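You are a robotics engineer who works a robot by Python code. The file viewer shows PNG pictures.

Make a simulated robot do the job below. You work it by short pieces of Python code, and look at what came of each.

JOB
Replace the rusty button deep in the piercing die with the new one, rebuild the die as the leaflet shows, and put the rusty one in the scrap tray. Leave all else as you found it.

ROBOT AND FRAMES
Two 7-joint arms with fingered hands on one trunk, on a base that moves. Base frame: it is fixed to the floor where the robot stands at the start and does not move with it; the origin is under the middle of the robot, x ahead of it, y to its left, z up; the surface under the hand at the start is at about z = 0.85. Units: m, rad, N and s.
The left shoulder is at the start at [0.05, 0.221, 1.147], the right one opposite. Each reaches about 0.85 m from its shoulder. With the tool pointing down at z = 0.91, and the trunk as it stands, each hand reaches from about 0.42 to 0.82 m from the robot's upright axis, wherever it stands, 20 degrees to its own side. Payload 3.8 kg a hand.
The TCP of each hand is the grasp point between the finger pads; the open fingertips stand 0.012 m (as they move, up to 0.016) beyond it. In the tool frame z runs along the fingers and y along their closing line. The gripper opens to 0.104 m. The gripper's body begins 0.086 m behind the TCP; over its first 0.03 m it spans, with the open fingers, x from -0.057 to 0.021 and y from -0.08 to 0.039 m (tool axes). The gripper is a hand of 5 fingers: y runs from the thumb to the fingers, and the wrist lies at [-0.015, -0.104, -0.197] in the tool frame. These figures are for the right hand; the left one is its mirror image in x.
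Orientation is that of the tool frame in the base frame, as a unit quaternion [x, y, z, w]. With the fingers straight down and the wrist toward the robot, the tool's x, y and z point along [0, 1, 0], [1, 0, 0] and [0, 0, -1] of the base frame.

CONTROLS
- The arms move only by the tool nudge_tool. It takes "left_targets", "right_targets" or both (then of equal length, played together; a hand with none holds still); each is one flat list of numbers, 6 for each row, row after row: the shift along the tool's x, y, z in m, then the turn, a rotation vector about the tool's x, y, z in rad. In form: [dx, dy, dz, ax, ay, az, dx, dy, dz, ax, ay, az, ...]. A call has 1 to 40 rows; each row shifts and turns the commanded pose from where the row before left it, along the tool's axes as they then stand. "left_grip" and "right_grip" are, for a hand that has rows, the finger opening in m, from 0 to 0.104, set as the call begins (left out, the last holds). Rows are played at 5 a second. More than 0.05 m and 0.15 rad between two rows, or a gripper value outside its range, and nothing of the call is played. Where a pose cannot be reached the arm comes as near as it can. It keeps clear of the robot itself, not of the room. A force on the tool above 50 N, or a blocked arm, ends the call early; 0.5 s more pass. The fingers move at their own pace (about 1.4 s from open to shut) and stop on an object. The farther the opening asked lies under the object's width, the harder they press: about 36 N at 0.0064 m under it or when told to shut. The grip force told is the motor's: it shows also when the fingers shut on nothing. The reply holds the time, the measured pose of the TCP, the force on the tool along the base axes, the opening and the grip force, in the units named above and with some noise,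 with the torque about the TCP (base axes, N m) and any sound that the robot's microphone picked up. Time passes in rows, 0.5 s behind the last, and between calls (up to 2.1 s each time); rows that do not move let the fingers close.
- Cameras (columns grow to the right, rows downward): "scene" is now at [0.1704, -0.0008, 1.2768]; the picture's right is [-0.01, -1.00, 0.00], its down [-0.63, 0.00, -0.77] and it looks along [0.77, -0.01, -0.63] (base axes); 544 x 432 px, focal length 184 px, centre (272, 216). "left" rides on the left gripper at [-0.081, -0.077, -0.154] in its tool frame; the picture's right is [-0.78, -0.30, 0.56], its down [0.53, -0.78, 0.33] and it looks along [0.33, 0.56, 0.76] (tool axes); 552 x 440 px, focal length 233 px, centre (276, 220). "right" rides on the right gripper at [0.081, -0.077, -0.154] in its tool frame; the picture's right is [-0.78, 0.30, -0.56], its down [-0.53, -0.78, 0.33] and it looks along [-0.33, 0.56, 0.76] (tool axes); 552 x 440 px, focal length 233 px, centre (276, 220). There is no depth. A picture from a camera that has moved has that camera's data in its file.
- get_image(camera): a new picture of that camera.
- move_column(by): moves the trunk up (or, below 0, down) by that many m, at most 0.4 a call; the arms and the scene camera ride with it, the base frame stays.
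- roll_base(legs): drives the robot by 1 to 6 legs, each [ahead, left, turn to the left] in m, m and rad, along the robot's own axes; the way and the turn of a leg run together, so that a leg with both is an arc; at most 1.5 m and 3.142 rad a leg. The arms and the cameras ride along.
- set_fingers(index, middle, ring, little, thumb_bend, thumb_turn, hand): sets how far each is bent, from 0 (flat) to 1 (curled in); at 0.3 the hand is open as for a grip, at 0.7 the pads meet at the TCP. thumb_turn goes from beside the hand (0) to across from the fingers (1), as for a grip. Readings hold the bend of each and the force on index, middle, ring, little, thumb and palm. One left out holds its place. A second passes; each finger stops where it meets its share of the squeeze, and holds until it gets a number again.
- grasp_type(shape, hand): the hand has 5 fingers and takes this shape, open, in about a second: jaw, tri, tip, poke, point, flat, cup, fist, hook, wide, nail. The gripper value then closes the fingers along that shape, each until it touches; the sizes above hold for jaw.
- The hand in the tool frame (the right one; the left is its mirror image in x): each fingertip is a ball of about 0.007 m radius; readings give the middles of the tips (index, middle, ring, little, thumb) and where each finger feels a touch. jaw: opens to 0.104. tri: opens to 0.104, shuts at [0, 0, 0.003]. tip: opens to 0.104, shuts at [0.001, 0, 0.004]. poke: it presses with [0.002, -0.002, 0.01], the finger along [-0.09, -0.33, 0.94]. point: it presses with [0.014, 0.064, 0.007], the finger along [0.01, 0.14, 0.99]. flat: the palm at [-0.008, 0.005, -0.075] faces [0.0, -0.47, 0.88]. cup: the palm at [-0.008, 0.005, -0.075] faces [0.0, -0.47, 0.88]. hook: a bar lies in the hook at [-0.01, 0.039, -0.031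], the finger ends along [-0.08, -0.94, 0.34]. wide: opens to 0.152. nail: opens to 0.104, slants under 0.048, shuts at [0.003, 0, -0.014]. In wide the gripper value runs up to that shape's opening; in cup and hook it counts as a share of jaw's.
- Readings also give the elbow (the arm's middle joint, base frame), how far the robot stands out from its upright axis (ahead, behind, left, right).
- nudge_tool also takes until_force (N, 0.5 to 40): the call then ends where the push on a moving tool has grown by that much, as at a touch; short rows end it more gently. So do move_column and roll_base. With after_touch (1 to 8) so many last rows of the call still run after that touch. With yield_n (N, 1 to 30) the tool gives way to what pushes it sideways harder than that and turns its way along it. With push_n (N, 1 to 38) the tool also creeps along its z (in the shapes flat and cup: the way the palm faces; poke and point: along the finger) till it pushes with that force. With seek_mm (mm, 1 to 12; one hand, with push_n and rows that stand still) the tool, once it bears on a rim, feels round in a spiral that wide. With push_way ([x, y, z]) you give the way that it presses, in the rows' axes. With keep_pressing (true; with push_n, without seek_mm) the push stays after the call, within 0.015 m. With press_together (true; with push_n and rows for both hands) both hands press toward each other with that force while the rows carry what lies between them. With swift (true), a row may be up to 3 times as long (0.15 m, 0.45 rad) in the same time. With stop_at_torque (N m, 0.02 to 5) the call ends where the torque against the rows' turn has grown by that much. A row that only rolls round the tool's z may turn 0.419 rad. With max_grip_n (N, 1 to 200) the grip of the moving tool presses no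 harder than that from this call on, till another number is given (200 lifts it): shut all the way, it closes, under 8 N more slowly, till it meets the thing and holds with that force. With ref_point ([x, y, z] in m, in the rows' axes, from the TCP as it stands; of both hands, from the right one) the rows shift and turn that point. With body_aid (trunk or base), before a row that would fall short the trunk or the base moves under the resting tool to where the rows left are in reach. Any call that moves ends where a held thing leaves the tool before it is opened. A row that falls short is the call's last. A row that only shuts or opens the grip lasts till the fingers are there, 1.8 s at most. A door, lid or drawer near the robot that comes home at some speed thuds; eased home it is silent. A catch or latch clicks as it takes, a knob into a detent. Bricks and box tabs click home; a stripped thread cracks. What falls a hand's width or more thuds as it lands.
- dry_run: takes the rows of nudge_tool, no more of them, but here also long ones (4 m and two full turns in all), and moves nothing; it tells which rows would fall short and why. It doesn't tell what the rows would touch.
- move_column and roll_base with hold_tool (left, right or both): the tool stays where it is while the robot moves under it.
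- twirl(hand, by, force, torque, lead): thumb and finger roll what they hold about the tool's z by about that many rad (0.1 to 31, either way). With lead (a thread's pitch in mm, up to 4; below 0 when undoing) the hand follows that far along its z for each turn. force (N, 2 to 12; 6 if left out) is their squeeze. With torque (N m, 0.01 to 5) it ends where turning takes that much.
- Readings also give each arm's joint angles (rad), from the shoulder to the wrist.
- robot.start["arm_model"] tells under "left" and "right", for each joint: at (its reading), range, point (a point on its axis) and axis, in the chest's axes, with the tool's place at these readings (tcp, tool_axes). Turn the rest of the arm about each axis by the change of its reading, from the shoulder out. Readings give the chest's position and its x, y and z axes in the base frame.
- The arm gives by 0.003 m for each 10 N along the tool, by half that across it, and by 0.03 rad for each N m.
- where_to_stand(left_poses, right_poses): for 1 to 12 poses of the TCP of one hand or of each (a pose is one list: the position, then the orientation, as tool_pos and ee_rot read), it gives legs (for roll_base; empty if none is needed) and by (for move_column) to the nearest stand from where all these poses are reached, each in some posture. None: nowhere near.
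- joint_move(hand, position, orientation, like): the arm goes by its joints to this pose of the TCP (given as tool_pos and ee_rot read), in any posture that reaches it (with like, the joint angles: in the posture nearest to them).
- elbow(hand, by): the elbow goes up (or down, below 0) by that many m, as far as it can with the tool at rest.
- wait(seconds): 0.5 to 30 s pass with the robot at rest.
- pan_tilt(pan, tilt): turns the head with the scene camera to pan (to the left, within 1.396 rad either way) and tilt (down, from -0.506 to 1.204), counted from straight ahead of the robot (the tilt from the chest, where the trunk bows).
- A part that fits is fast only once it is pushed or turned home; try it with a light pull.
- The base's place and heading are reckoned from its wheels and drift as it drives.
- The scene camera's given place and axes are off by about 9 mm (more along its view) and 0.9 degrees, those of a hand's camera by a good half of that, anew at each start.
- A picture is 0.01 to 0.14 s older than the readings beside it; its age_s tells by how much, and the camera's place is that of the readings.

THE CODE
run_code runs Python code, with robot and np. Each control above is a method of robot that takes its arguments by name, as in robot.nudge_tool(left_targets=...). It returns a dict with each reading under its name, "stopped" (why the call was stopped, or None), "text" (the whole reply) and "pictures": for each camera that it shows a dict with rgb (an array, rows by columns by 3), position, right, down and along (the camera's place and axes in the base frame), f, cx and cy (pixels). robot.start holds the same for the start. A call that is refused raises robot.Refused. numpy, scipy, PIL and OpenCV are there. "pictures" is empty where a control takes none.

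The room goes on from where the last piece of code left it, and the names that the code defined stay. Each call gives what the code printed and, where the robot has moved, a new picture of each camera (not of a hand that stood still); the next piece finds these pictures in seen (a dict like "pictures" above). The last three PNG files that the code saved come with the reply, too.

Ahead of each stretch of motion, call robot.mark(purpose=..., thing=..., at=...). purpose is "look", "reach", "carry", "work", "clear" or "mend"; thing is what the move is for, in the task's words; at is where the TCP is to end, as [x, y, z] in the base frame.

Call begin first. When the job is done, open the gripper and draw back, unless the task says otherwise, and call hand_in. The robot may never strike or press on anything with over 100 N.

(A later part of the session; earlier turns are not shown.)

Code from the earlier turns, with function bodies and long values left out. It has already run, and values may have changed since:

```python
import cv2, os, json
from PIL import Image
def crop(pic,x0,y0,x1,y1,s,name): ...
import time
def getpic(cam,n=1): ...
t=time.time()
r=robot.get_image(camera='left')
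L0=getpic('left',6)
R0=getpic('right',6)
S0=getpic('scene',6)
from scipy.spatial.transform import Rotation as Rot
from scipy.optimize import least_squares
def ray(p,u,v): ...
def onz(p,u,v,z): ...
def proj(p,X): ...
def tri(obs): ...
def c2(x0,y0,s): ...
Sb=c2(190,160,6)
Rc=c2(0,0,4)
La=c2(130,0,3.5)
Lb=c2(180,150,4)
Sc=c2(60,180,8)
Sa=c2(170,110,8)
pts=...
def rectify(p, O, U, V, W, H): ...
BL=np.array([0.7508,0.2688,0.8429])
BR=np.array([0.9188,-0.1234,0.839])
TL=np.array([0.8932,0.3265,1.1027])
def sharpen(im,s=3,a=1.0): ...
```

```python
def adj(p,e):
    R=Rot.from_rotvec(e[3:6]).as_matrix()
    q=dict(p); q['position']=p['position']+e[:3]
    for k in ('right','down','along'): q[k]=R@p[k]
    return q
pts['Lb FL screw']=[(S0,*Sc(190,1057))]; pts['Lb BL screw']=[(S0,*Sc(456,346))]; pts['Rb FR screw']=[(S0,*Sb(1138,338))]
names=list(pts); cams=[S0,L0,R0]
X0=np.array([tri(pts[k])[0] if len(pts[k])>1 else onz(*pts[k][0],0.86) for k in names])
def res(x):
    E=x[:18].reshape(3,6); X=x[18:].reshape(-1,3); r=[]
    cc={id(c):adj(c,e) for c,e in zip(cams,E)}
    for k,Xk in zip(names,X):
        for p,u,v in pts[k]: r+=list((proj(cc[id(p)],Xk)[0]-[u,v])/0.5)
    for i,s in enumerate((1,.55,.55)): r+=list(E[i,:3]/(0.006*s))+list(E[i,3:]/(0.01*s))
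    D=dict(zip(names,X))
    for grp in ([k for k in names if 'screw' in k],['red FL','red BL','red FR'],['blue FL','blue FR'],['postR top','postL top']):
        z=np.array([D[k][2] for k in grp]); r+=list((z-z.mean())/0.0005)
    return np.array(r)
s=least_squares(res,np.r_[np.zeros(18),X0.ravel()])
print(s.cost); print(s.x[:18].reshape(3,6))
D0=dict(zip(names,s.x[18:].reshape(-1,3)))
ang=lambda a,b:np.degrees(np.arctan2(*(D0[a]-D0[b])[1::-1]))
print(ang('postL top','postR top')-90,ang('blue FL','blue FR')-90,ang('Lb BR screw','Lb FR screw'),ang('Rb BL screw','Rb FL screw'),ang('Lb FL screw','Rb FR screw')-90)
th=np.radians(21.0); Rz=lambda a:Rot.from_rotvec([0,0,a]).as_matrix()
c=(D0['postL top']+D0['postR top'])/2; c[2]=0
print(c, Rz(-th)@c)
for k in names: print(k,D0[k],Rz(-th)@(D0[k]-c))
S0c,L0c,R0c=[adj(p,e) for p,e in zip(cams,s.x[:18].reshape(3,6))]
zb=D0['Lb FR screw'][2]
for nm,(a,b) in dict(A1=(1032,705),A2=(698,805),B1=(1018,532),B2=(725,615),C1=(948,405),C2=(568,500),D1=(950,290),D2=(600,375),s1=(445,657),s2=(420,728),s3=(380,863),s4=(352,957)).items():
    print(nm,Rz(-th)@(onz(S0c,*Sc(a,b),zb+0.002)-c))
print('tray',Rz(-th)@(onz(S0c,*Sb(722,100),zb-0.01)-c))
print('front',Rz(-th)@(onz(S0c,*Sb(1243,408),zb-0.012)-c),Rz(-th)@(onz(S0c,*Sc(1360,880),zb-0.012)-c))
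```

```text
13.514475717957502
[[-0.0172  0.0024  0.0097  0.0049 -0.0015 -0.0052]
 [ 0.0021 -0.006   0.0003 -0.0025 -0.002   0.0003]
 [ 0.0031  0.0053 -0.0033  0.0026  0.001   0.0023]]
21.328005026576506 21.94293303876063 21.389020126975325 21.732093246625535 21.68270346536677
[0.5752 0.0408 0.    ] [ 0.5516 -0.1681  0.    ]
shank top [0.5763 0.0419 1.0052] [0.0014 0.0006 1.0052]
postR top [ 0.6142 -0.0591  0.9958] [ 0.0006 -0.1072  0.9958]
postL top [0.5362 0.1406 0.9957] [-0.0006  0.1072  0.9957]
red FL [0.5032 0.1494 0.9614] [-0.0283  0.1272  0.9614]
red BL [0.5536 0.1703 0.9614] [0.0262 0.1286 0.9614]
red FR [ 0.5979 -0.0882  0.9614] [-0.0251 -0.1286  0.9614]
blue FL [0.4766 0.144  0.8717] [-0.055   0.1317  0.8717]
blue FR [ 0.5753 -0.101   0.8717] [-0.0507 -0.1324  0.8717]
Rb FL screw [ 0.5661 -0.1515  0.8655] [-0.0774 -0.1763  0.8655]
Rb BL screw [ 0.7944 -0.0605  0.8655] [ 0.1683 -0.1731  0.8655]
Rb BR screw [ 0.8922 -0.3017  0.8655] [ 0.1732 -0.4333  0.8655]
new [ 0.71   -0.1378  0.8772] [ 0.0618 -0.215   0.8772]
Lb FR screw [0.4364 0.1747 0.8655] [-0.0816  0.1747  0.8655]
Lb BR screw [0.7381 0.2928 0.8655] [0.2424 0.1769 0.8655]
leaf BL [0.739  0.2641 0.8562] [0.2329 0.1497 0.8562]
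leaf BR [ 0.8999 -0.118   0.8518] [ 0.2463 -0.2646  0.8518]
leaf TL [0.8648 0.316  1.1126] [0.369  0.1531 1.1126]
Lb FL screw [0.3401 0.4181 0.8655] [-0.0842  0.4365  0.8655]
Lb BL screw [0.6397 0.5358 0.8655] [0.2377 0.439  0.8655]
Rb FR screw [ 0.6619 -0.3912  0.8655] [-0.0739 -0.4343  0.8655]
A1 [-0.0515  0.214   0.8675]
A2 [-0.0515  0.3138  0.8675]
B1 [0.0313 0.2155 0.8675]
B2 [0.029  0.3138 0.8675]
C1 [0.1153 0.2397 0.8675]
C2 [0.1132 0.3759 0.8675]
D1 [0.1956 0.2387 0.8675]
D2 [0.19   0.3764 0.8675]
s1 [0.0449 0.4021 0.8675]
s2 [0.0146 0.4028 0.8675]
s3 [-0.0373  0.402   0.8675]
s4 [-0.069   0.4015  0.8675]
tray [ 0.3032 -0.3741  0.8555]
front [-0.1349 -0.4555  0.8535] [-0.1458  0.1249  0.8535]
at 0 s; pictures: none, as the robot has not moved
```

```python
ST=dict(robot.start)
def Rq(q): return Rot.from_quat(q).as_matrix()
def Rdown(yaw=0.0,tilt=0.0,roll=0.0):
    # fingers down; yaw about base z; tilt>0 swings the fingertips away from the robot
    R0=np.array([[0,1,0],[1,0,0],[0,0,-1.]]).T
    return Rz(yaw)@Rot.from_rotvec([0,-tilt,0]).as_matrix()@Rot.from_rotvec([roll,0,0]).as_matrix()@R0
def rel(p0,R0,p1,R1):
    return list(R0.T@(np.array(p1)-p0))+list(Rot.from_matrix(R0.T@R1).as_rotvec())
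def dry(hand,poses,st=None):
    st=st or ST
    p=np.array(st[hand+'_tool_pos']);R=Rq(st[hand+'_ee_rot']);rows=[]
    for p1,R1 in poses:
        rows+=rel(p,R,p1,R1);p=np.array(p1);R=R1
    r=robot.dry_run(**{hand+'_targets':[float(x) for x in rows]})
    return r
for D in (0.48,0.52):
    r=dry('left',[((D,0,1.06),Rdown()),((D,0,0.89),Rdown()),((D,0,1.06),Rdown()),((D+0.193,0.308,0.95),Rdown()),((D+0.193,0.308,0.87),Rdown()),((D-0.05,0.264,0.87),Rdown())]);print(D,'L',r['text'])
    r=dry('right',[((D,0.06,1.0),Rdown()),((D,0.06,0.9),Rdown()),((D,-0.06,0.9),Rdown()),((D+0.06,-0.215,0.87),Rdown()),((D+0.29,-0.36,0.9),Rdown(-0.3,0.3))]);print(D,'R',r['text'])
print(r.keys())
print(onz(S0c,275,408,0.25),onz(S0c,275,408,0.3), tri([(S0c,340,430),(R0c,100,425)]))
```

```text
0.48 L every row is in reach
left fingertips at the last pose, as now bent (base frame): [[0.488, 0.259, 0.867], [0.489, 0.276, 0.866], [0.49, 0.293, 0.87], [0.487, 0.308, 0.889], [0.371, 0.265, 0.868]]
0.48 R every row is in reach
right fingertips at the last pose, as now bent (base frame): [[0.825, -0.371, 0.914], [0.821, -0.388, 0.913], [0.815, -0.404, 0.917], [0.803, -0.416, 0.935], [0.716, -0.344, 0.88]]
0.52 L every row is in reach
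left fingertips at the last pose, as now bent (base frame): [[0.528, 0.259, 0.867], [0.529, 0.276, 0.866], [0.53, 0.293, 0.87], [0.527, 0.308, 0.889], [0.411, 0.265, 0.868]]
0.52 R every row is in reach
right fingertips at the last pose, as now bent (base frame): [[0.865, -0.371, 0.914], [0.861, -0.388, 0.913], [0.855, -0.404, 0.917], [0.843, -0.416, 0.935], [0.756, -0.344, 0.88]]
dict_keys(['stopped', 'text', 'every row is in reach', 'right fingertips at the last pose, as now bent (base frame)', 'pictures'])
[ 0.2376 -0.007   0.25  ] [ 0.2335 -0.0066  0.3   ] (array([ 0.1847, -0.2383,  0.2085]), [array([-4.5, -2. ]), array([3.8, 3.7])])
at 0 s; pictures: scene
```

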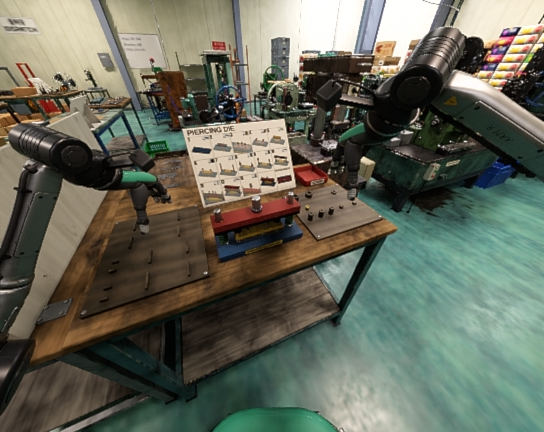

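```python
LOG=[]
def upd(r,show=True):
    for k,v in r.items():
        if k not in('pictures','text'): ST[k]=v
    LOG.append({k:v for k,v in r.items() if k!='pictures'})
    if show: print(r['text'])
    return r
robot.mark(purpose='reach',thing='piercing die',at=[0.644,-0.103,1.094])
r=upd(robot.roll_base(legs=[[0.081,-0.164,0.378]]))
```

```text
time_s: 1.9
left_tool_pos: [0.4781, 0.3051, 1.0109]
left_ee_rot: [0.56, 0.828, 0.0, -0.001]
left_force: [-0.1, -0.7, 0.1]
left_wrist_torque: [0.02, -0.01, -0.02]
left_width: 0.1036
left_gripper_force: 0.1
left_shape: jaw
left_bend: [0.3, 0.3, 0.3, 0.3, 0.3, 0.97]
left_finger forces: [0.0, 0.1, 0.0, 0.0, 0.1, 0.0]
left_fingertips: [[-0.0057, 0.0574, 0.0033], [0.0103, 0.0598, 0.0044], [0.0281, 0.0597, -0.0005], [0.0421, 0.0576, -0.02], [-0.0003, -0.0591, 0.0019]]
left_joint angles: [0.721, 0.691, -0.089, 2.072, 0.707, -1.838, 0.389]
left_elbow: [0.1438, 0.298, 0.9715]
right_tool_pos: [0.6473, -0.1074, 1.0934]
right_ee_rot: [0.561, 0.828, -0.001, -0.001]
right_force: [-0.4, 0.3, -0.8]
right_wrist_torque: [0.0, -0.02, 0.0]
right_width: 0.1033
right_gripper_force: 0.1
right_shape: jaw
right_bend: [0.3, 0.3, 0.3, 0.3, 0.3, 0.97]
right_finger forces: [0.1, 0.0, 0.0, 0.0, 0.0, 0.0]
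right_fingertips: [[0.0065, 0.0582, 0.0032], [-0.0113, 0.0586, 0.0044], [-0.0281, 0.0589, 0.0002], [-0.0431, 0.0568, -0.0187], [0.0002, -0.059, 0.0017]]
right_joint angles: [1.62, 0.867, -1.026, 1.988, -2.009, 1.696, -2.178]
right_elbow: [0.5086, -0.4498, 1.1425]
trunk travel left (down, up): [-0.225, 0.231]
robot x, y, heading: [0.1111, -0.1497, 0.385]
stands out: [0.59, 0.362, 0.48, 0.504]
chest position: [0.122, -0.1454, 1.152]
chest axes: [[0.9189, 0.3681, -0.1418], [-0.3717, 0.9284, 0.0012], [0.1321, 0.0516, 0.9899]]
head pan, tilt: [-0.007, 0.543]
at 2 s; pictures: scene, right, left
```

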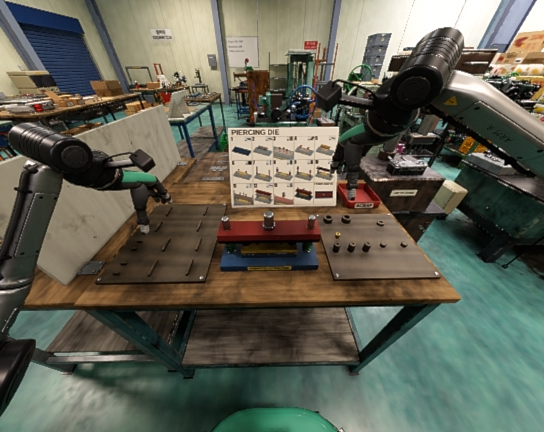

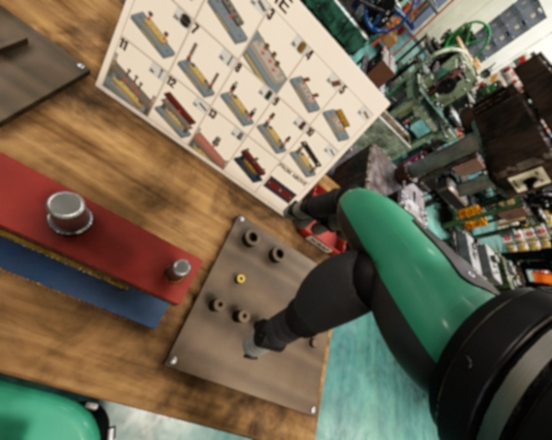

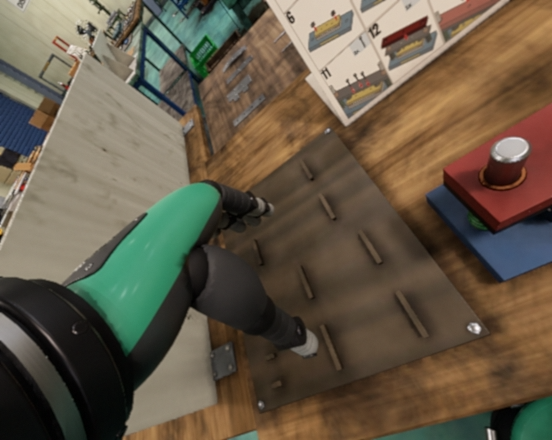

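```python
L1=getpic('left',6); R1=getpic('right',6); S1=getpic('scene',6)
crop(S1,205,195,335,280,11,'a.png')
crop(R1,0,130,350,430,4,'b.png')
crop(L1,230,100,552,430,4,'c.png')
for p in (S1,L1,R1): print({k:v for k,v in p.items() if k not in('rgb','f32')})
```

```text
{'position': array([ 0.2703, -0.0874,  1.2769]), 'right': array([ 0.3654, -0.9309, -0.0002]), 'down': array([-0.589 , -0.231 , -0.7744]), 'along': array([ 0.7208,  0.2831, -0.6327]), 'f': 184.0, 'cx': 272.0, 'cy': 216.0, 'age_s': 0.031}
{'position': array([0.4385, 0.2007, 1.1656]), 'right': array([ 0.0139, -0.8304, -0.557 ]), 'down': array([-0.9208,  0.2065, -0.3308]), 'along': array([ 0.3898,  0.5175, -0.7618]), 'f': 233.0, 'cx': 276.0, 'cy': 220.0, 'age_s': 0.034}
{'position': array([ 0.5454, -0.06  ,  1.248 ]), 'right': array([ 0.5644, -0.6111,  0.5551]), 'down': array([-0.5238, -0.7848, -0.3313]), 'along': array([ 0.6381, -0.1038, -0.763 ]), 'f': 233.0, 'cx': 276.0, 'cy': 220.0, 'age_s': 0.033}
at 2 s; pictures: a.png, b.png, c.png
```

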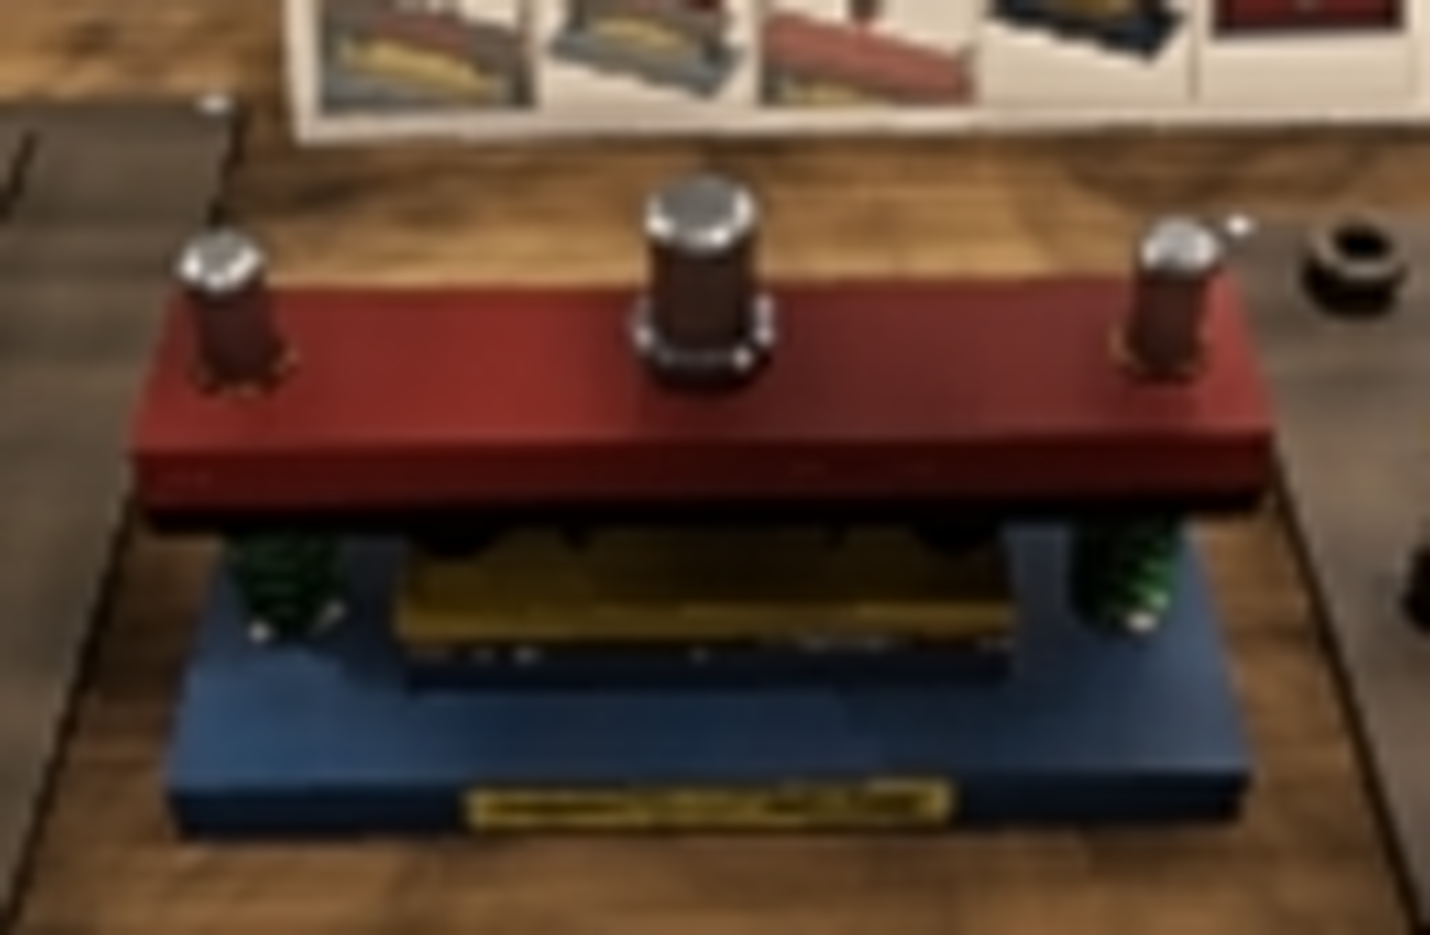

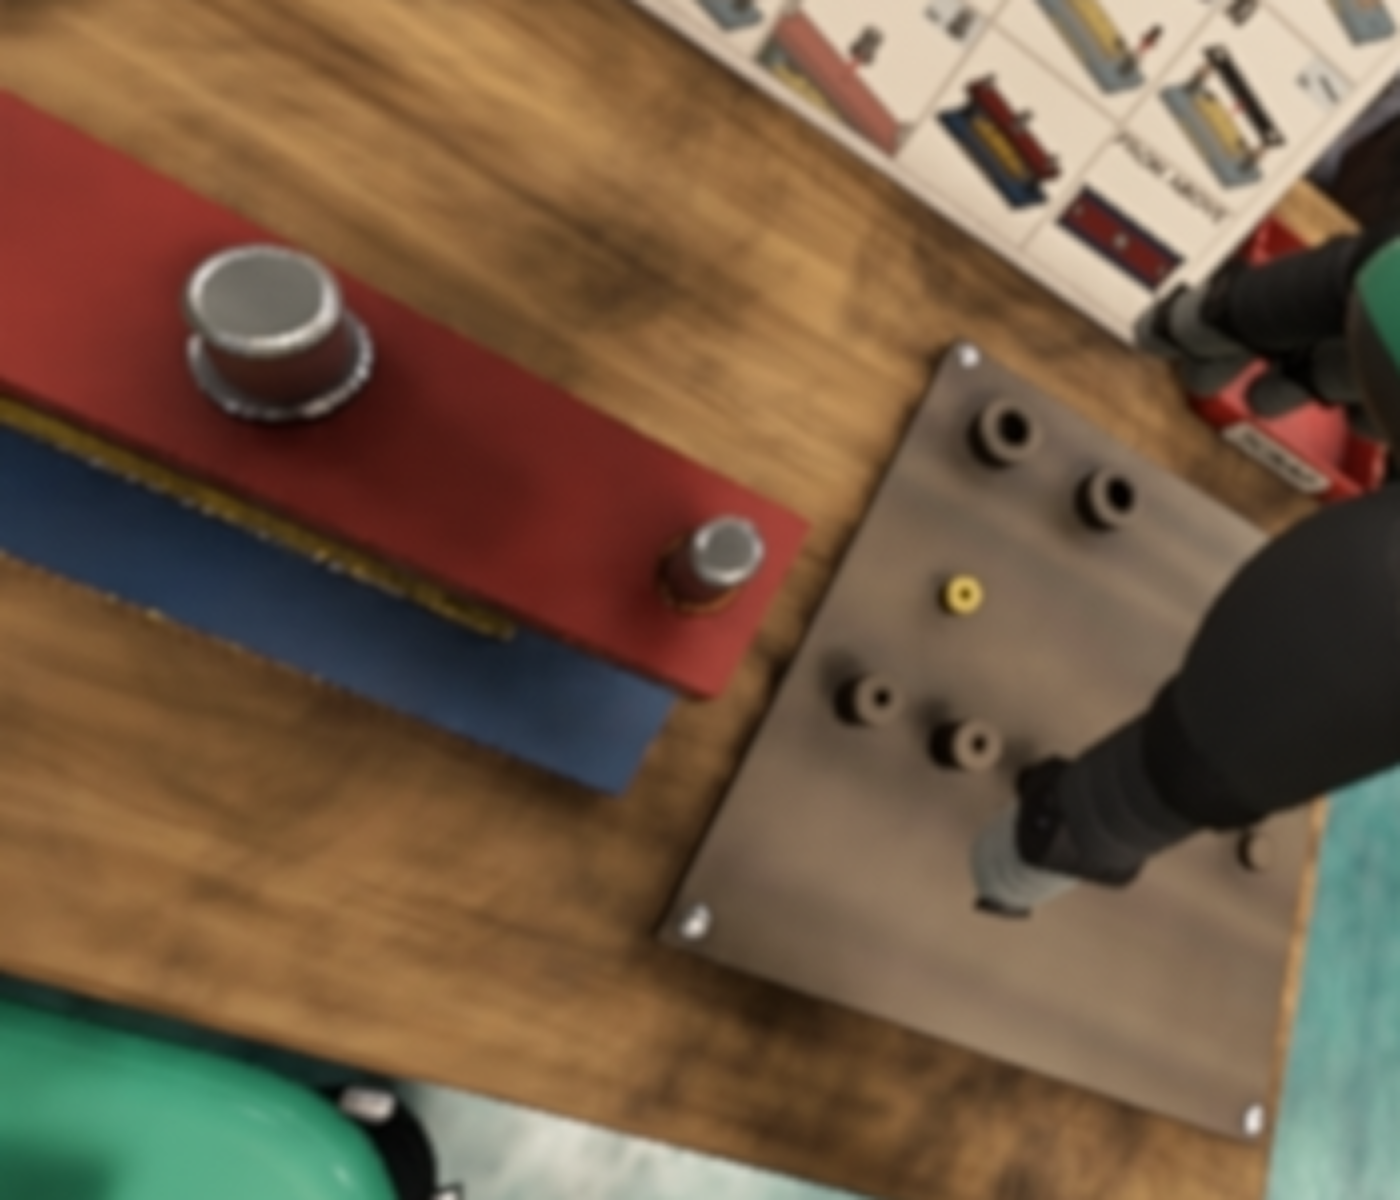

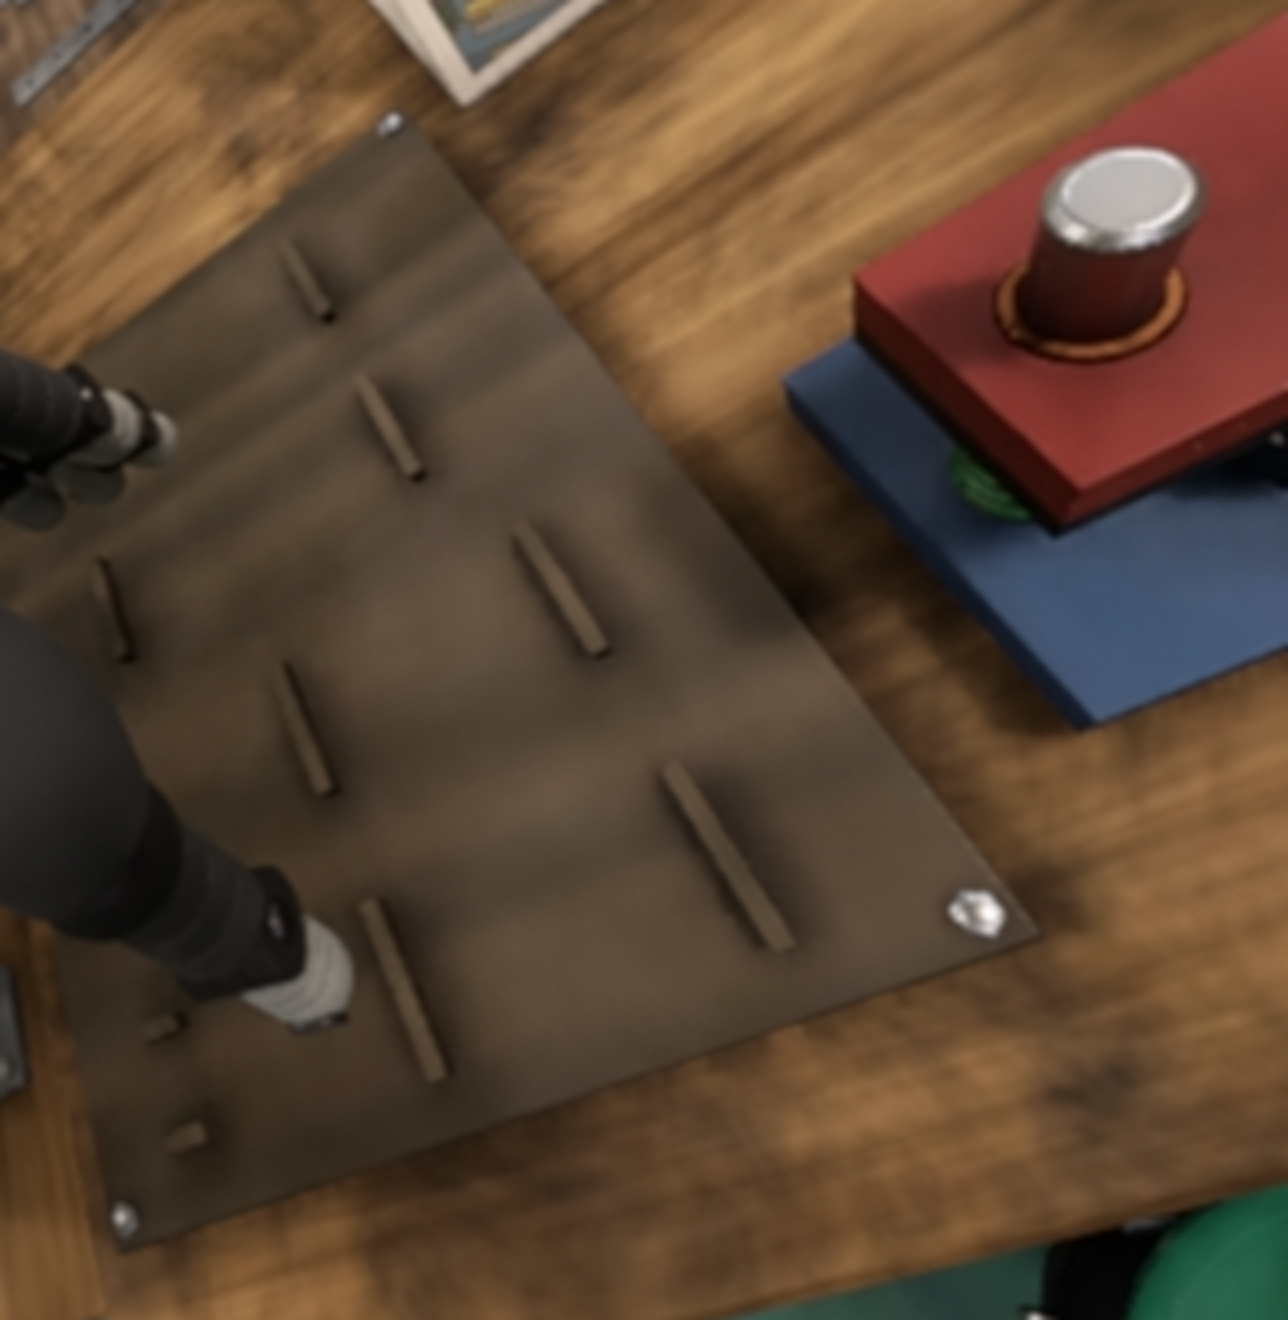

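```python
crop(S1,310,170,450,290,9,'a.png')
crop(S1,85,190,235,295,9,'b.png')
Image.fromarray(sharpen(rectify(R1,D0['leaf TL'],D0['leaf BR']-D0['leaf BL'],D0['leaf BL']-D0['leaf TL'],1500,1060),6,1.5)).save('c.png')
```

```text
at 2 s; pictures: a.png, b.png, c.png
```

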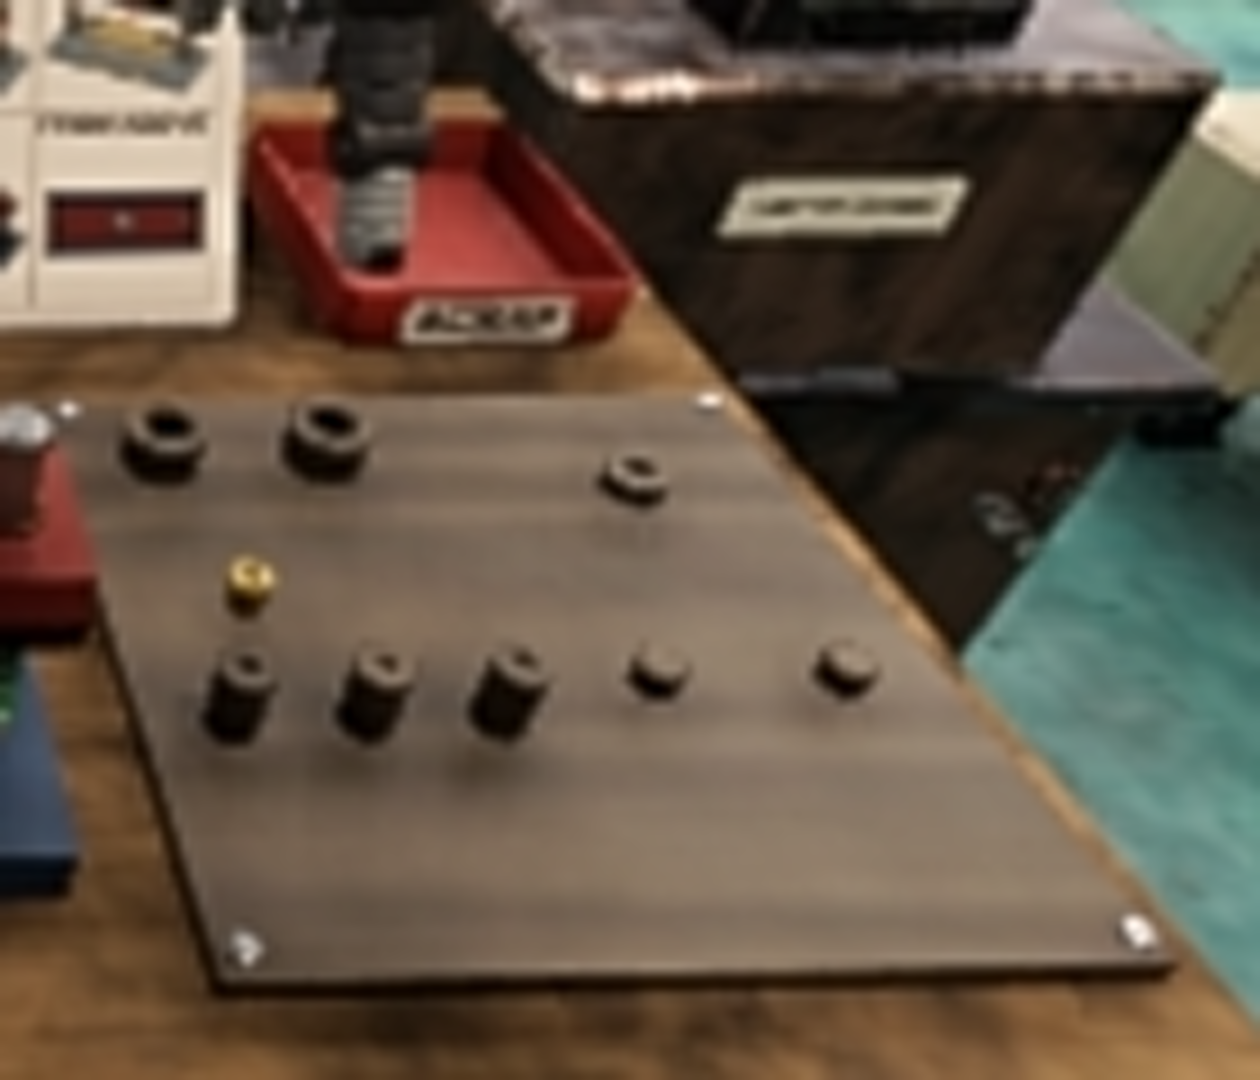

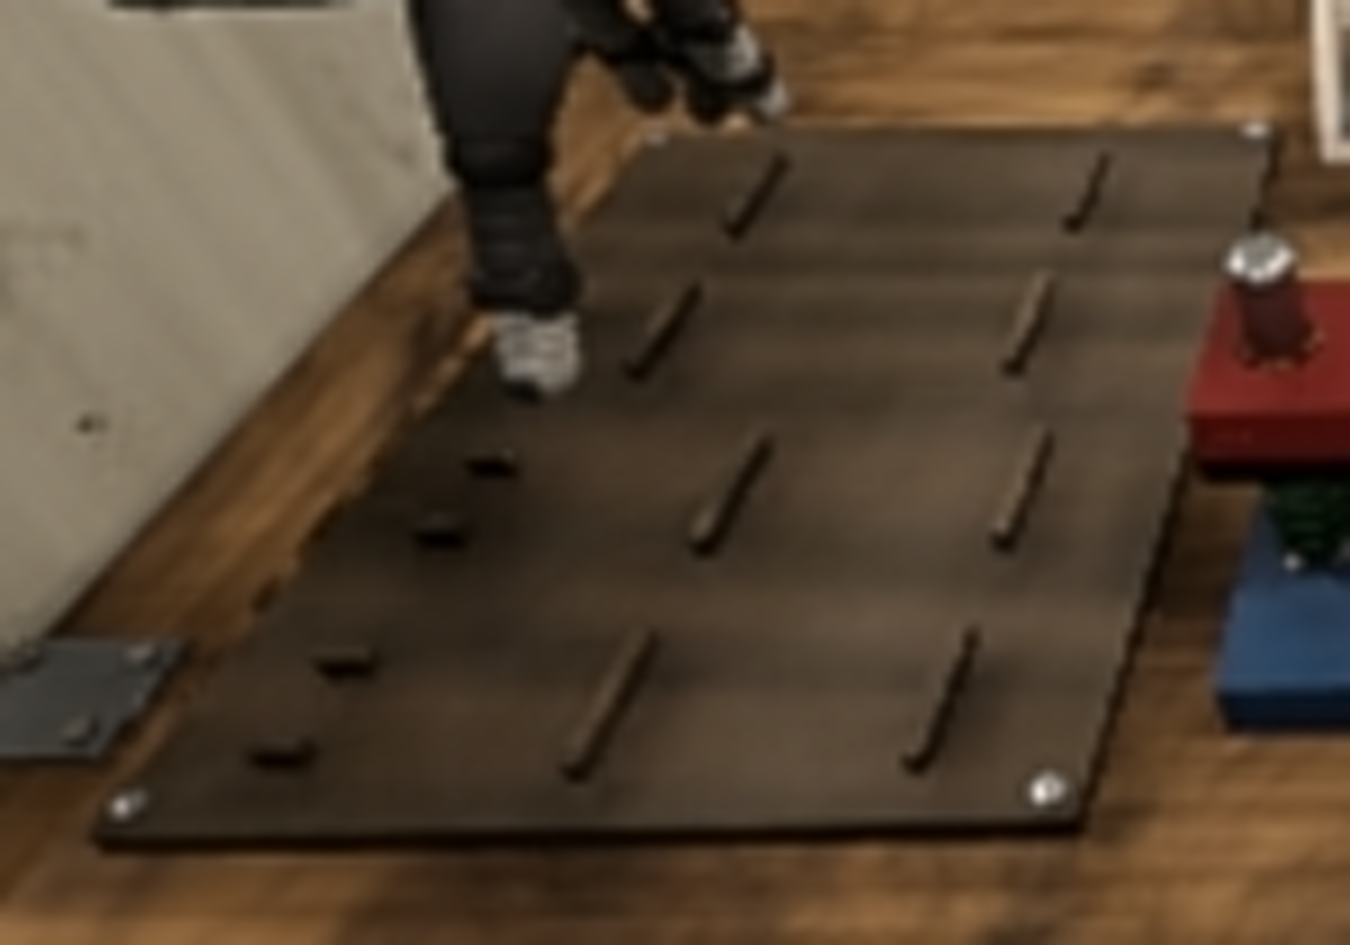

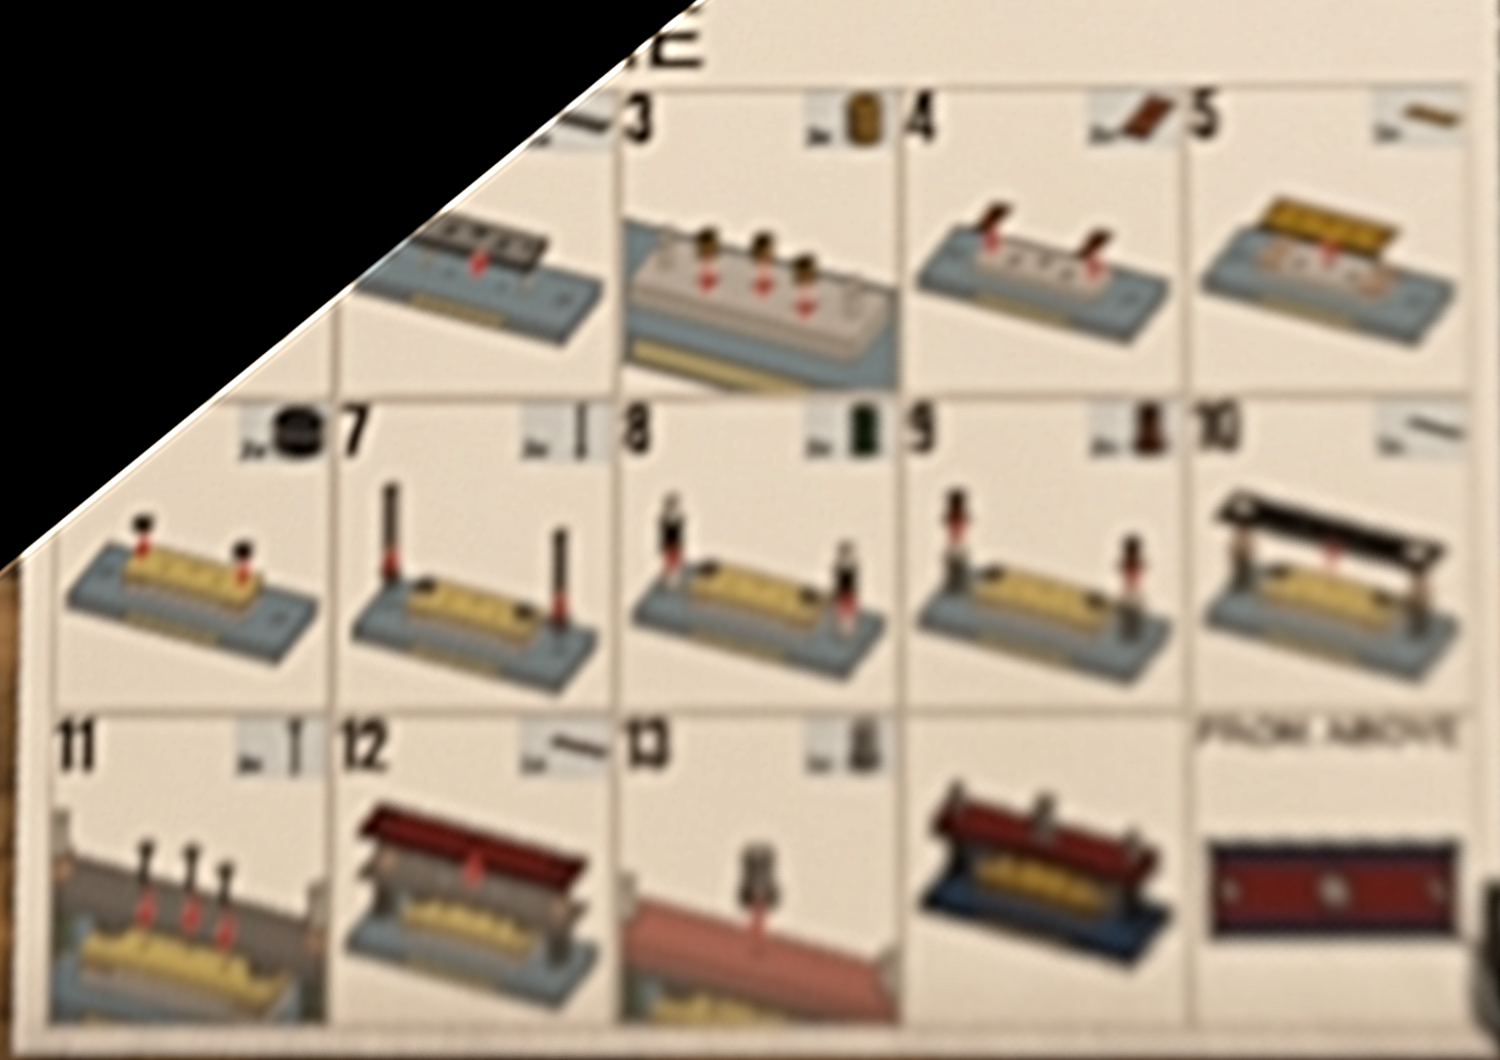

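```python
for cam in ('left','right','scene'):
    A=[]
    for i in range(8):
        p=robot.get_image(camera=cam)['pictures'][cam]
        A.append(np.r_[p['position'],p['right'],p['down'],p['along']])
    A=np.array(A); print(cam,A.mean(0),'\n',A.std(0))
print(open('now.json').read()[:1500]); print(os.listdir('pics')[:20])
```

```text
left [ 0.4385  0.2007  1.1656  0.0139 -0.8304 -0.557  -0.9208  0.2065 -0.3308  0.3898  0.5175 -0.7618] 
 [0. 0. 0. 0. 0. 0. 0. 0. 0. 0. 0. 0.]
right [ 0.5454 -0.06    1.248   0.5644 -0.6111  0.5551 -0.5238 -0.7848 -0.3313  0.6381 -0.1038 -0.763 ] 
 [0. 0. 0. 0. 0. 0. 0. 0. 0. 0. 0. 0.]
scene [ 0.2703 -0.0874  1.2769  0.3654 -0.9309 -0.0002 -0.589  -0.231  -0.7744  0.7208  0.2831 -0.6327] 
 [0. 0. 0. 0. 0. 0. 0. 0. 0. 0. 0. 0.]
{"scene": "pics/027_scene", "right": "pics/027_right", "left": "pics/027_left"}
['001_scene.png', '007_left.json', '015_scene.json', '020_scene.png', '032_left.json', '014_right.json', '001_right.png', '056_right.png', '025_left.png', '065_scene.json', '002_left.png', '056_right.json', '012_right.png', '058_right.png', '063_scene.png', '019_scene.json', '011_right.json', '048_left.png', '034_right.png', '000_scene.png']
at 2 s; pictures: none, as the robot has not moved
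```

```python
for p,c,s in((S0,'scene',0),(L0,'left',0),(R0,'right',0),(S1,'scene',1),(L1,'left',1),(R1,'right',1)): p['cam']=c;p['stand']=s
S1a=c2(205,195,11);R1b=c2(0,130,4);L1c=c2(230,100,4);S1r=c2(310,170,9);S1l=c2(85,190,9)
add={
'shank top':[(S1,*S1a(700,207)),(R1,*R1b(262,293))],
'postR top':[(S1,*S1a(1180,240)),(R1,*R1b(728,548))],
'postL top':[(S1,*S1a(220,256)),(L1,*L1c(1128,190))],
'red FL':[(S1,*S1a(130,453)),(L1,*L1c(1079,487))],
'red BL':[(L1,*L1c(855,277))],
'red FR':[(S1,*S1a(1273,428)),(R1,*R1b(722,690))],
'red BR':[(R1,*R1b(812,524)),(R0,*Rc(838,683)),(S1,*S1a(1222,274))],
'blue FL':[(S1,*S1a(165,788)),(L1,*L1c(1096,723))],
'blue BL':[(L1,*L1c(782,380)),(L0,*La(877,712))],
'blue FR':[(S1,*S1a(1250,768)),(R1,*R1b(622,797))],
'Rb FL screw':[(S1,*S1r(243,948)),(R1,*R1b(693,922))],
'Rb BL screw':[(S1,*S1r(66,410)),(R1,*R1b(965,356))],
'Rb BR screw':[(S1,*S1r(708,402))],
'Rb FR screw':[(S1,*S1r(1138,931)),(R1,*R1b(1253,1120))],
'new':[(S1,*S1r(251,573)),(R1,*R1b(964,594))],
'Lb FR screw':[(S1,*S1l(1047,789)),(L1,*L1c(977,913))],
'Lb BR screw':[(S1,*S1l(1254,130)),(L1,*L1c(390,123))],
'Lb FL screw':[(S1,*S1l(124,804)),(L1,*L1c(124,1219))],
'Lb BL screw':[(S1,*S1l(657,138))],
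'leaf BL':[(S1,*S1a(298,146)),(L1,*L1c(464,106))],
'leaf BR':[(S1,*S1r(236,327))],
'sockP1':[(R0,*Rc(950,632)),(R1,*R1b(1012,430)),(S1,*S1r(166,425))],
'sockP2':[(R0,*Rc(1054,673)),(R1,*R1b(1118,495)),(S1,*S1r(331,421))],
'sock1':[(R0,*Rc(920,859)),(R1,*R1b(881,697)),(S1,*S1r(248,667))],
'sock2':[(R0,*Rc(1013,878)),(R1,*R1b(979,744)),(S1,*S1r(386,664))],
'sock3':[(R0,*Rc(1087,896)),(S1,*S1r(523,661))],
}
for k,v in add.items(): pts.setdefault(k,[]).extend(v)
CAMS=['scene','left','right']
def Rc_(p): 
    M=np.array([p['right'],p['down'],p['along']]).T
    U,_,Vt=np.linalg.svd(M); return U@Vt
def corr(p,E,odo=None,n=None):
    e=E[CAMS.index(p['cam'])]; R=Rc_(p); o=np.array(p['position'])+R@e[:3]; R=R@Rot.from_rotvec(e[3:6]).as_matrix()
    if p.get('stand',1)==0 and odo is not None:
        Q=Rot.from_rotvec(odo[3:6]).as_matrix(); o=Q@o+odo[:3]; R=Q@R
    if n is not None:
        o=o+n[:3]; R=Rot.from_rotvec(n[3:6]).as_matrix()@R
    q=dict(p); q['position']=o; q['right'],q['down'],q['along']=R.T
    return q
names=list(pts); views=[S0,L0,R0,S1,L1,R1]
X0=np.array([tri(pts[k])[0] for k in names])
def res(x):
    E=x[:18].reshape(3,6); odo=x[18:24]; X=x[24:].reshape(-1,3); r=[]
    cc={id(c):corr(c,E,odo) for c in views}
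    for k,Xk in zip(names,X):
        for p,u,v in pts[k]: r+=list((proj(cc[id(p)],Xk)[0]-[u,v])/0.4)
    for i,s in enumerate((1,.55,.55)): r+=list(E[i,:3]/(np.array([0.005,0.005,0.009])*s))+list(E[i,3:]/(0.01*s))
    r+=list(odo/np.array([0.005,0.005,0.0003,0.001,0.001,0.01]))
    D=dict(zip(names,X))
    for grp in ([k for k in names if 'screw' in k],['red FL','red BL','red FR','red BR'],['blue FL','blue FR','blue BL'],['postR top','postL top'],['sock1','sock2','sock3']):
        z=np.array([D[k][2] for k in grp]); r+=list((z-z.mean())/0.0003)
    return np.array(r)
s=least_squares(res,np.r_[np.zeros(24),X0.ravel()],loss='soft_l1')
E=s.x[:18].reshape(3,6);ODO=s.x[18:24]
print(s.cost,len(s.fun)); print(E,ODO)
D1=dict(zip(names,s.x[24:].reshape(-1,3)))
ang=lambda a,b:np.degrees(np.arctan2(*(D1[a]-D1[b])[1::-1]))
print(ang('postL top','postR top')-90,ang('blue FL','blue FR')-90,ang('red FL','red FR')-90,ang('Lb BR screw','Lb FR screw'),ang('Rb BL screw','Rb FL screw'),ang('Lb FL screw','Rb FR screw')-90)
th=np.radians(ang('postL top','postR top')-90)
c=(D1['postL top']+D1['postR top'])/2; c[2]=0; print(c)
cov=np.linalg.inv(s.jac.T@s.jac); sd=np.sqrt(np.diag(cov)); print(sd[:18].reshape(3,6))
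for i,k in enumerate(names): print(k,Rz(-th)@(D1[k]-c),sd[24+3*i:27+3*i])
```

```text
47.73770786867872 228
[[ 0.0007  0.006  -0.0329  0.0006  0.0023  0.0057]
 [ 0.0005 -0.0009 -0.001   0.0024  0.0012 -0.0015]
 [-0.0005 -0.0026  0.0008 -0.0006  0.0006 -0.0024]] [ 0.001  -0.0027  0.0004  0.0003 -0.0003  0.0074]
21.997101657981332 22.345906781127752 22.39747564609209 21.83976734507434 22.18846972508934 22.08710335336349
[0.5796 0.0407 0.    ]
[[0.0026 0.0035 0.0049 0.0031 0.0039 0.0031]
 [0.0025 0.0026 0.0038 0.0033 0.004  0.0036]
 [0.0026 0.0028 0.0034 0.0032 0.0036 0.0037]]
shank top [0.0002 0.0004 1.0025] [0.0032 0.0025 0.005 ]
postR top [ 0.     -0.1111  0.991 ] [0.0036 0.0031 0.0051]
postL top [-0.      0.1111  0.991 ] [0.003  0.0028 0.0051]
red FL [-0.0282  0.1333  0.9553] [0.0028 0.0028 0.0056]
red BL [0.0279 0.1334 0.9553] [0.0031 0.003  0.0056]
red FR [-0.0263 -0.1337  0.9553] [0.0035 0.0034 0.0056]
blue FL [-0.0571  0.1375  0.8641] [0.0028 0.0029 0.0069]
blue FR [-0.0555 -0.1371  0.8642] [0.0034 0.0037 0.0069]
Rb FL screw [-0.0826 -0.1821  0.8551] [0.0034 0.0043 0.007 ]
Rb BL screw [ 0.1719 -0.1812  0.8551] [0.0062 0.0035 0.007 ]
Rb BR screw [ 0.1754 -0.4531  0.8551] [0.0085 0.0071 0.007 ]
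new [ 0.0601 -0.223   0.8699] [0.0052 0.0043 0.0071]
Lb FR screw [-0.0837  0.1823  0.8551] [0.0028 0.0031 0.007 ]
Lb BR screw [0.2527 0.1813 0.8551] [0.0055 0.0048 0.007 ]
leaf BL [0.2448 0.1526 0.8432] [0.0057 0.0044 0.0075]
leaf BR [ 0.2564 -0.28    0.8376] [0.014  0.0046 0.0116]
leaf TL [0.3869 0.1547 1.1112] [0.0131 0.006  0.0043]
Lb FL screw [-0.0835  0.4535  0.8551] [0.0037 0.0065 0.007 ]
Lb BL screw [0.2503 0.4523 0.8551] [0.0049 0.0086 0.007 ]
Rb FR screw [-0.0821 -0.4526  0.8551] [0.0048 0.0082 0.007 ]
red BR [ 0.0283 -0.1343  0.9554] [0.0041 0.0033 0.0056]
blue BL [0.0544 0.1372 0.8641] [0.0034 0.0032 0.0069]
sockP1 [ 0.1395 -0.2127  0.8734] [0.0065 0.0039 0.0075]
sockP2 [ 0.1405 -0.2782  0.8724] [0.0072 0.0048 0.0078]
sock1 [ 0.0049 -0.2035  0.8802] [0.0043 0.0042 0.0068]
sock2 [ 0.0052 -0.2503  0.8802] [0.0046 0.0048 0.0068]
sock3 [ 0.0052 -0.2949  0.8802] [0.005  0.0054 0.0068]
at 2 s; pictures: none, as the robot has not moved
```

```python
from scipy.ndimage import map_coordinates, gaussian_filter
def edge_pts(p,a,b,n=40,w=4,ch=None,sig=0.7):
    im=p['f32']; a=np.array(a,float);b=np.array(b,float); d=(b-a)/np.linalg.norm(b-a); nn=np.array([-d[1],d[0]])
    ts=np.arange(-w,w+.01,0.1); out=[]
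    ims=[gaussian_filter(im[...,k],sig) for k in range(3)]
    for t in np.linspace(0,1,n):
        c0=a+(b-a)*t
        Q=c0[None,None]+ts[:,None,None]*nn+np.arange(-2,2.1,1)[None,:,None]*d
        prof=np.stack([map_coordinates(i,[Q[...,1]-.5,Q[...,0]-.5],order=3,mode='nearest').mean(1) for i in ims],-1)
        g=np.linalg.norm(np.gradient(prof,axis=0),axis=1); k=g.argmax()
        out.append(np.r_[c0+ts[k]*nn,ts[k],g[k]])
    return np.array(out)
def bend(p,a,b,**k):
    e=edge_pts(p,a,b,**k); t=np.linspace(-1,1,len(e)); y=e[:,2]
    f=least_squares(lambda c:np.polyval(c,t)-y,[0,0,0],loss='cauchy',f_scale=0.2)
    print(np.round(y,1),f.x)
bend(R1,(0,373),(150,412),n=20)
bend(R1,(100,86),(283,217),n=20)
bend(L1,(262,412),(487,334),n=20)
bend(L1,(332,130),(489,332),n=20)
bend(S1,(80,307),(458,299),n=30)
crop(S1,0,0,544,432,2.6,'a.png')
cc={id(c_):corr(c_,E,ODO) for c_ in views}
for k in names: print(k,[(p['cam'][0]+str(p['stand']),np.round(proj(cc[id(p)],D1[k])[0]-[u,v],1).tolist()) for p,u,v in pts[k]])
```

```text
[-0.3 -0.3 -0.3  0.  -0.2 -0.3 -0.2 -0.1  0.   0.   0.2  0.2  0.3 -0.8  0.   0.   0.  -0.1  0.   0. ] [-0.206   0.1594  0.006 ]
[ 2.4  2.4  2.   1.9  1.9  1.6  1.6  1.4  1.3  1.2  0.8  0.5  0.4  0.3  0.3  0.  -0.1 -0.2 -0.5 -0.2] [ 0.0025 -1.5138  0.9356]
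[ 1.5  0.1  1.6  1.9  1.9  0.3  0.5  0.8  0.4  0.8  0.4  0.6  2.4  0.6  2.2  0.5  2.5  0.6 -4.   0.5] [-0.2566  0.1911  0.5685]
[ 1.4 -0.8 -0.7 -0.5 -0.7 -0.6 -0.3 -1.4 -0.3 -0.7 -0.8 -0.9 -0.6 -0.6 -0.4 -0.2 -0.4 -0.4  4.  -0.3] [ 0.1873  0.1831 -0.6378]
[ 2.9 -0.9 -0.7 -0.7 -0.8 -0.7 -0.5 -0.9 -0.9 -0.6 -0.3 -0.5 -0.8 -0.3 -0.3 -0.8 -0.6 -0.5 -0.3 -0.5 -0.4 -0.2 -0.3 -0.6 -0.9 -0.6 -0.6 -0.3 -0.2 -0.1] [-0.0095  0.2738 -0.5227]
shank top [('s0', [-0.3, -0.4]), ('r0', [-0.2, -0.1]), ('s1', [0.0, 0.2]), ('r1', [0.1, 0.3])]
postR top [('s0', [-0.0, 0.2]), ('r0', [0.2, -0.4]), ('s1', [-0.3, 0.2]), ('r1', [-0.0, 0.2])]
postL top [('s0', [-0.1, -0.1]), ('l0', [0.1, -1.2]), ('s1', [0.6, -0.2]), ('l1', [-0.2, 0.7])]
red FL [('s0', [-0.8, 0.3]), ('l0', [-1.2, -0.1]), ('s1', [0.4, -0.3]), ('l1', [0.4, 0.3])]
red BL [('s0', [-0.3, -0.1]), ('l0', [-0.0, -0.4]), ('l1', [0.0, 0.3])]
red FR [('s0', [-0.2, 0.2]), ('r0', [0.7, -0.5]), ('s1', [-0.0, 0.1]), ('r1', [-0.3, 0.1])]
blue FL [('s0', [-0.8, 0.1]), ('l0', [1.2, -0.3]), ('s1', [-0.3, 0.1]), ('l1', [-0.3, -0.1])]
blue FR [('s0', [-0.1, 0.1]), ('r0', [0.4, 0.7]), ('s1', [0.3, -0.1]), ('r1', [-0.3, -0.9])]
Rb FL screw [('s0', [0.1, 0.1]), ('r0', [-0.4, 0.4]), ('s1', [0.1, -0.4]), ('r1', [0.2, -0.1])]
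Rb BL screw [('s0', [-0.1, -0.1]), ('r0', [-0.3, 0.3]), ('l0', [0.1, 0.0]), ('s1', [-0.0, -0.0]), ('r1', [0.4, -0.3])]
Rb BR screw [('s0', [-0.0, -0.0]), ('r0', [0.1, 0.3]), ('s1', [-0.2, -0.6])]
new [('s0', [0.2, -0.0]), ('r0', [-0.1, 0.1]), ('s1', [0.1, -0.1]), ('r1', [-0.0, -0.1])]
Lb FR screw [('s0', [-0.1, 0.5]), ('l0', [0.4, -0.1]), ('s1', [0.2, -0.3]), ('l1', [-0.3, -0.0])]
Lb BR screw [('s0', [-0.4, 0.3]), ('l0', [0.0, -0.0]), ('s1', [0.5, -0.3]), ('l1', [0.0, 0.0])]
leaf BL [('s0', [-0.1, -0.0]), ('l0', [0.1, -0.0]), ('r0', [0.1, -0.0]), ('s1', [-0.1, -0.7]), ('l1', [0.1, 0.2])]
leaf BR [('s0', [-0.2, 0.2]), ('r0', [0.2, 0.2]), ('s1', [-0.2, -0.6])]
leaf TL [('s0', [0.2, 0.2]), ('l0', [-0.1, 0.0])]
Lb FL screw [('s0', [-0.1, 0.2]), ('s1', [0.5, -0.4]), ('l1', [-0.1, 0.1])]
Lb BL screw [('s0', [0.0, 0.1]), ('s1', [-0.0, -0.1])]
Rb FR screw [('s0', [0.3, 0.2]), ('s1', [-0.2, -0.2]), ('r1', [0.1, 0.0])]
red BR [('r1', [0.3, -0.3]), ('r0', [-1.2, 0.4]), ('s1', [0.6, 0.3])]
blue BL [('l1', [0.1, -0.2]), ('l0', [-0.1, 0.2])]
sockP1 [('r0', [-0.3, -0.1]), ('r1', [0.1, 0.0]), ('s1', [0.3, -0.0])]
sockP2 [('r0', [0.1, -0.3]), ('r1', [-0.1, 0.1]), ('s1', [0.1, 0.2])]
sock1 [('r0', [0.1, -0.8]), ('r1', [-0.1, 0.2]), ('s1', [0.1, 0.1])]
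sock2 [('r0', [-0.7, -0.3]), ('r1', [0.2, 0.1]), ('s1', [0.3, 0.1])]
sock3 [('r0', [0.1, -0.1]), ('s1', [-0.1, 0.3])]
at 2 s; pictures: a.png
```

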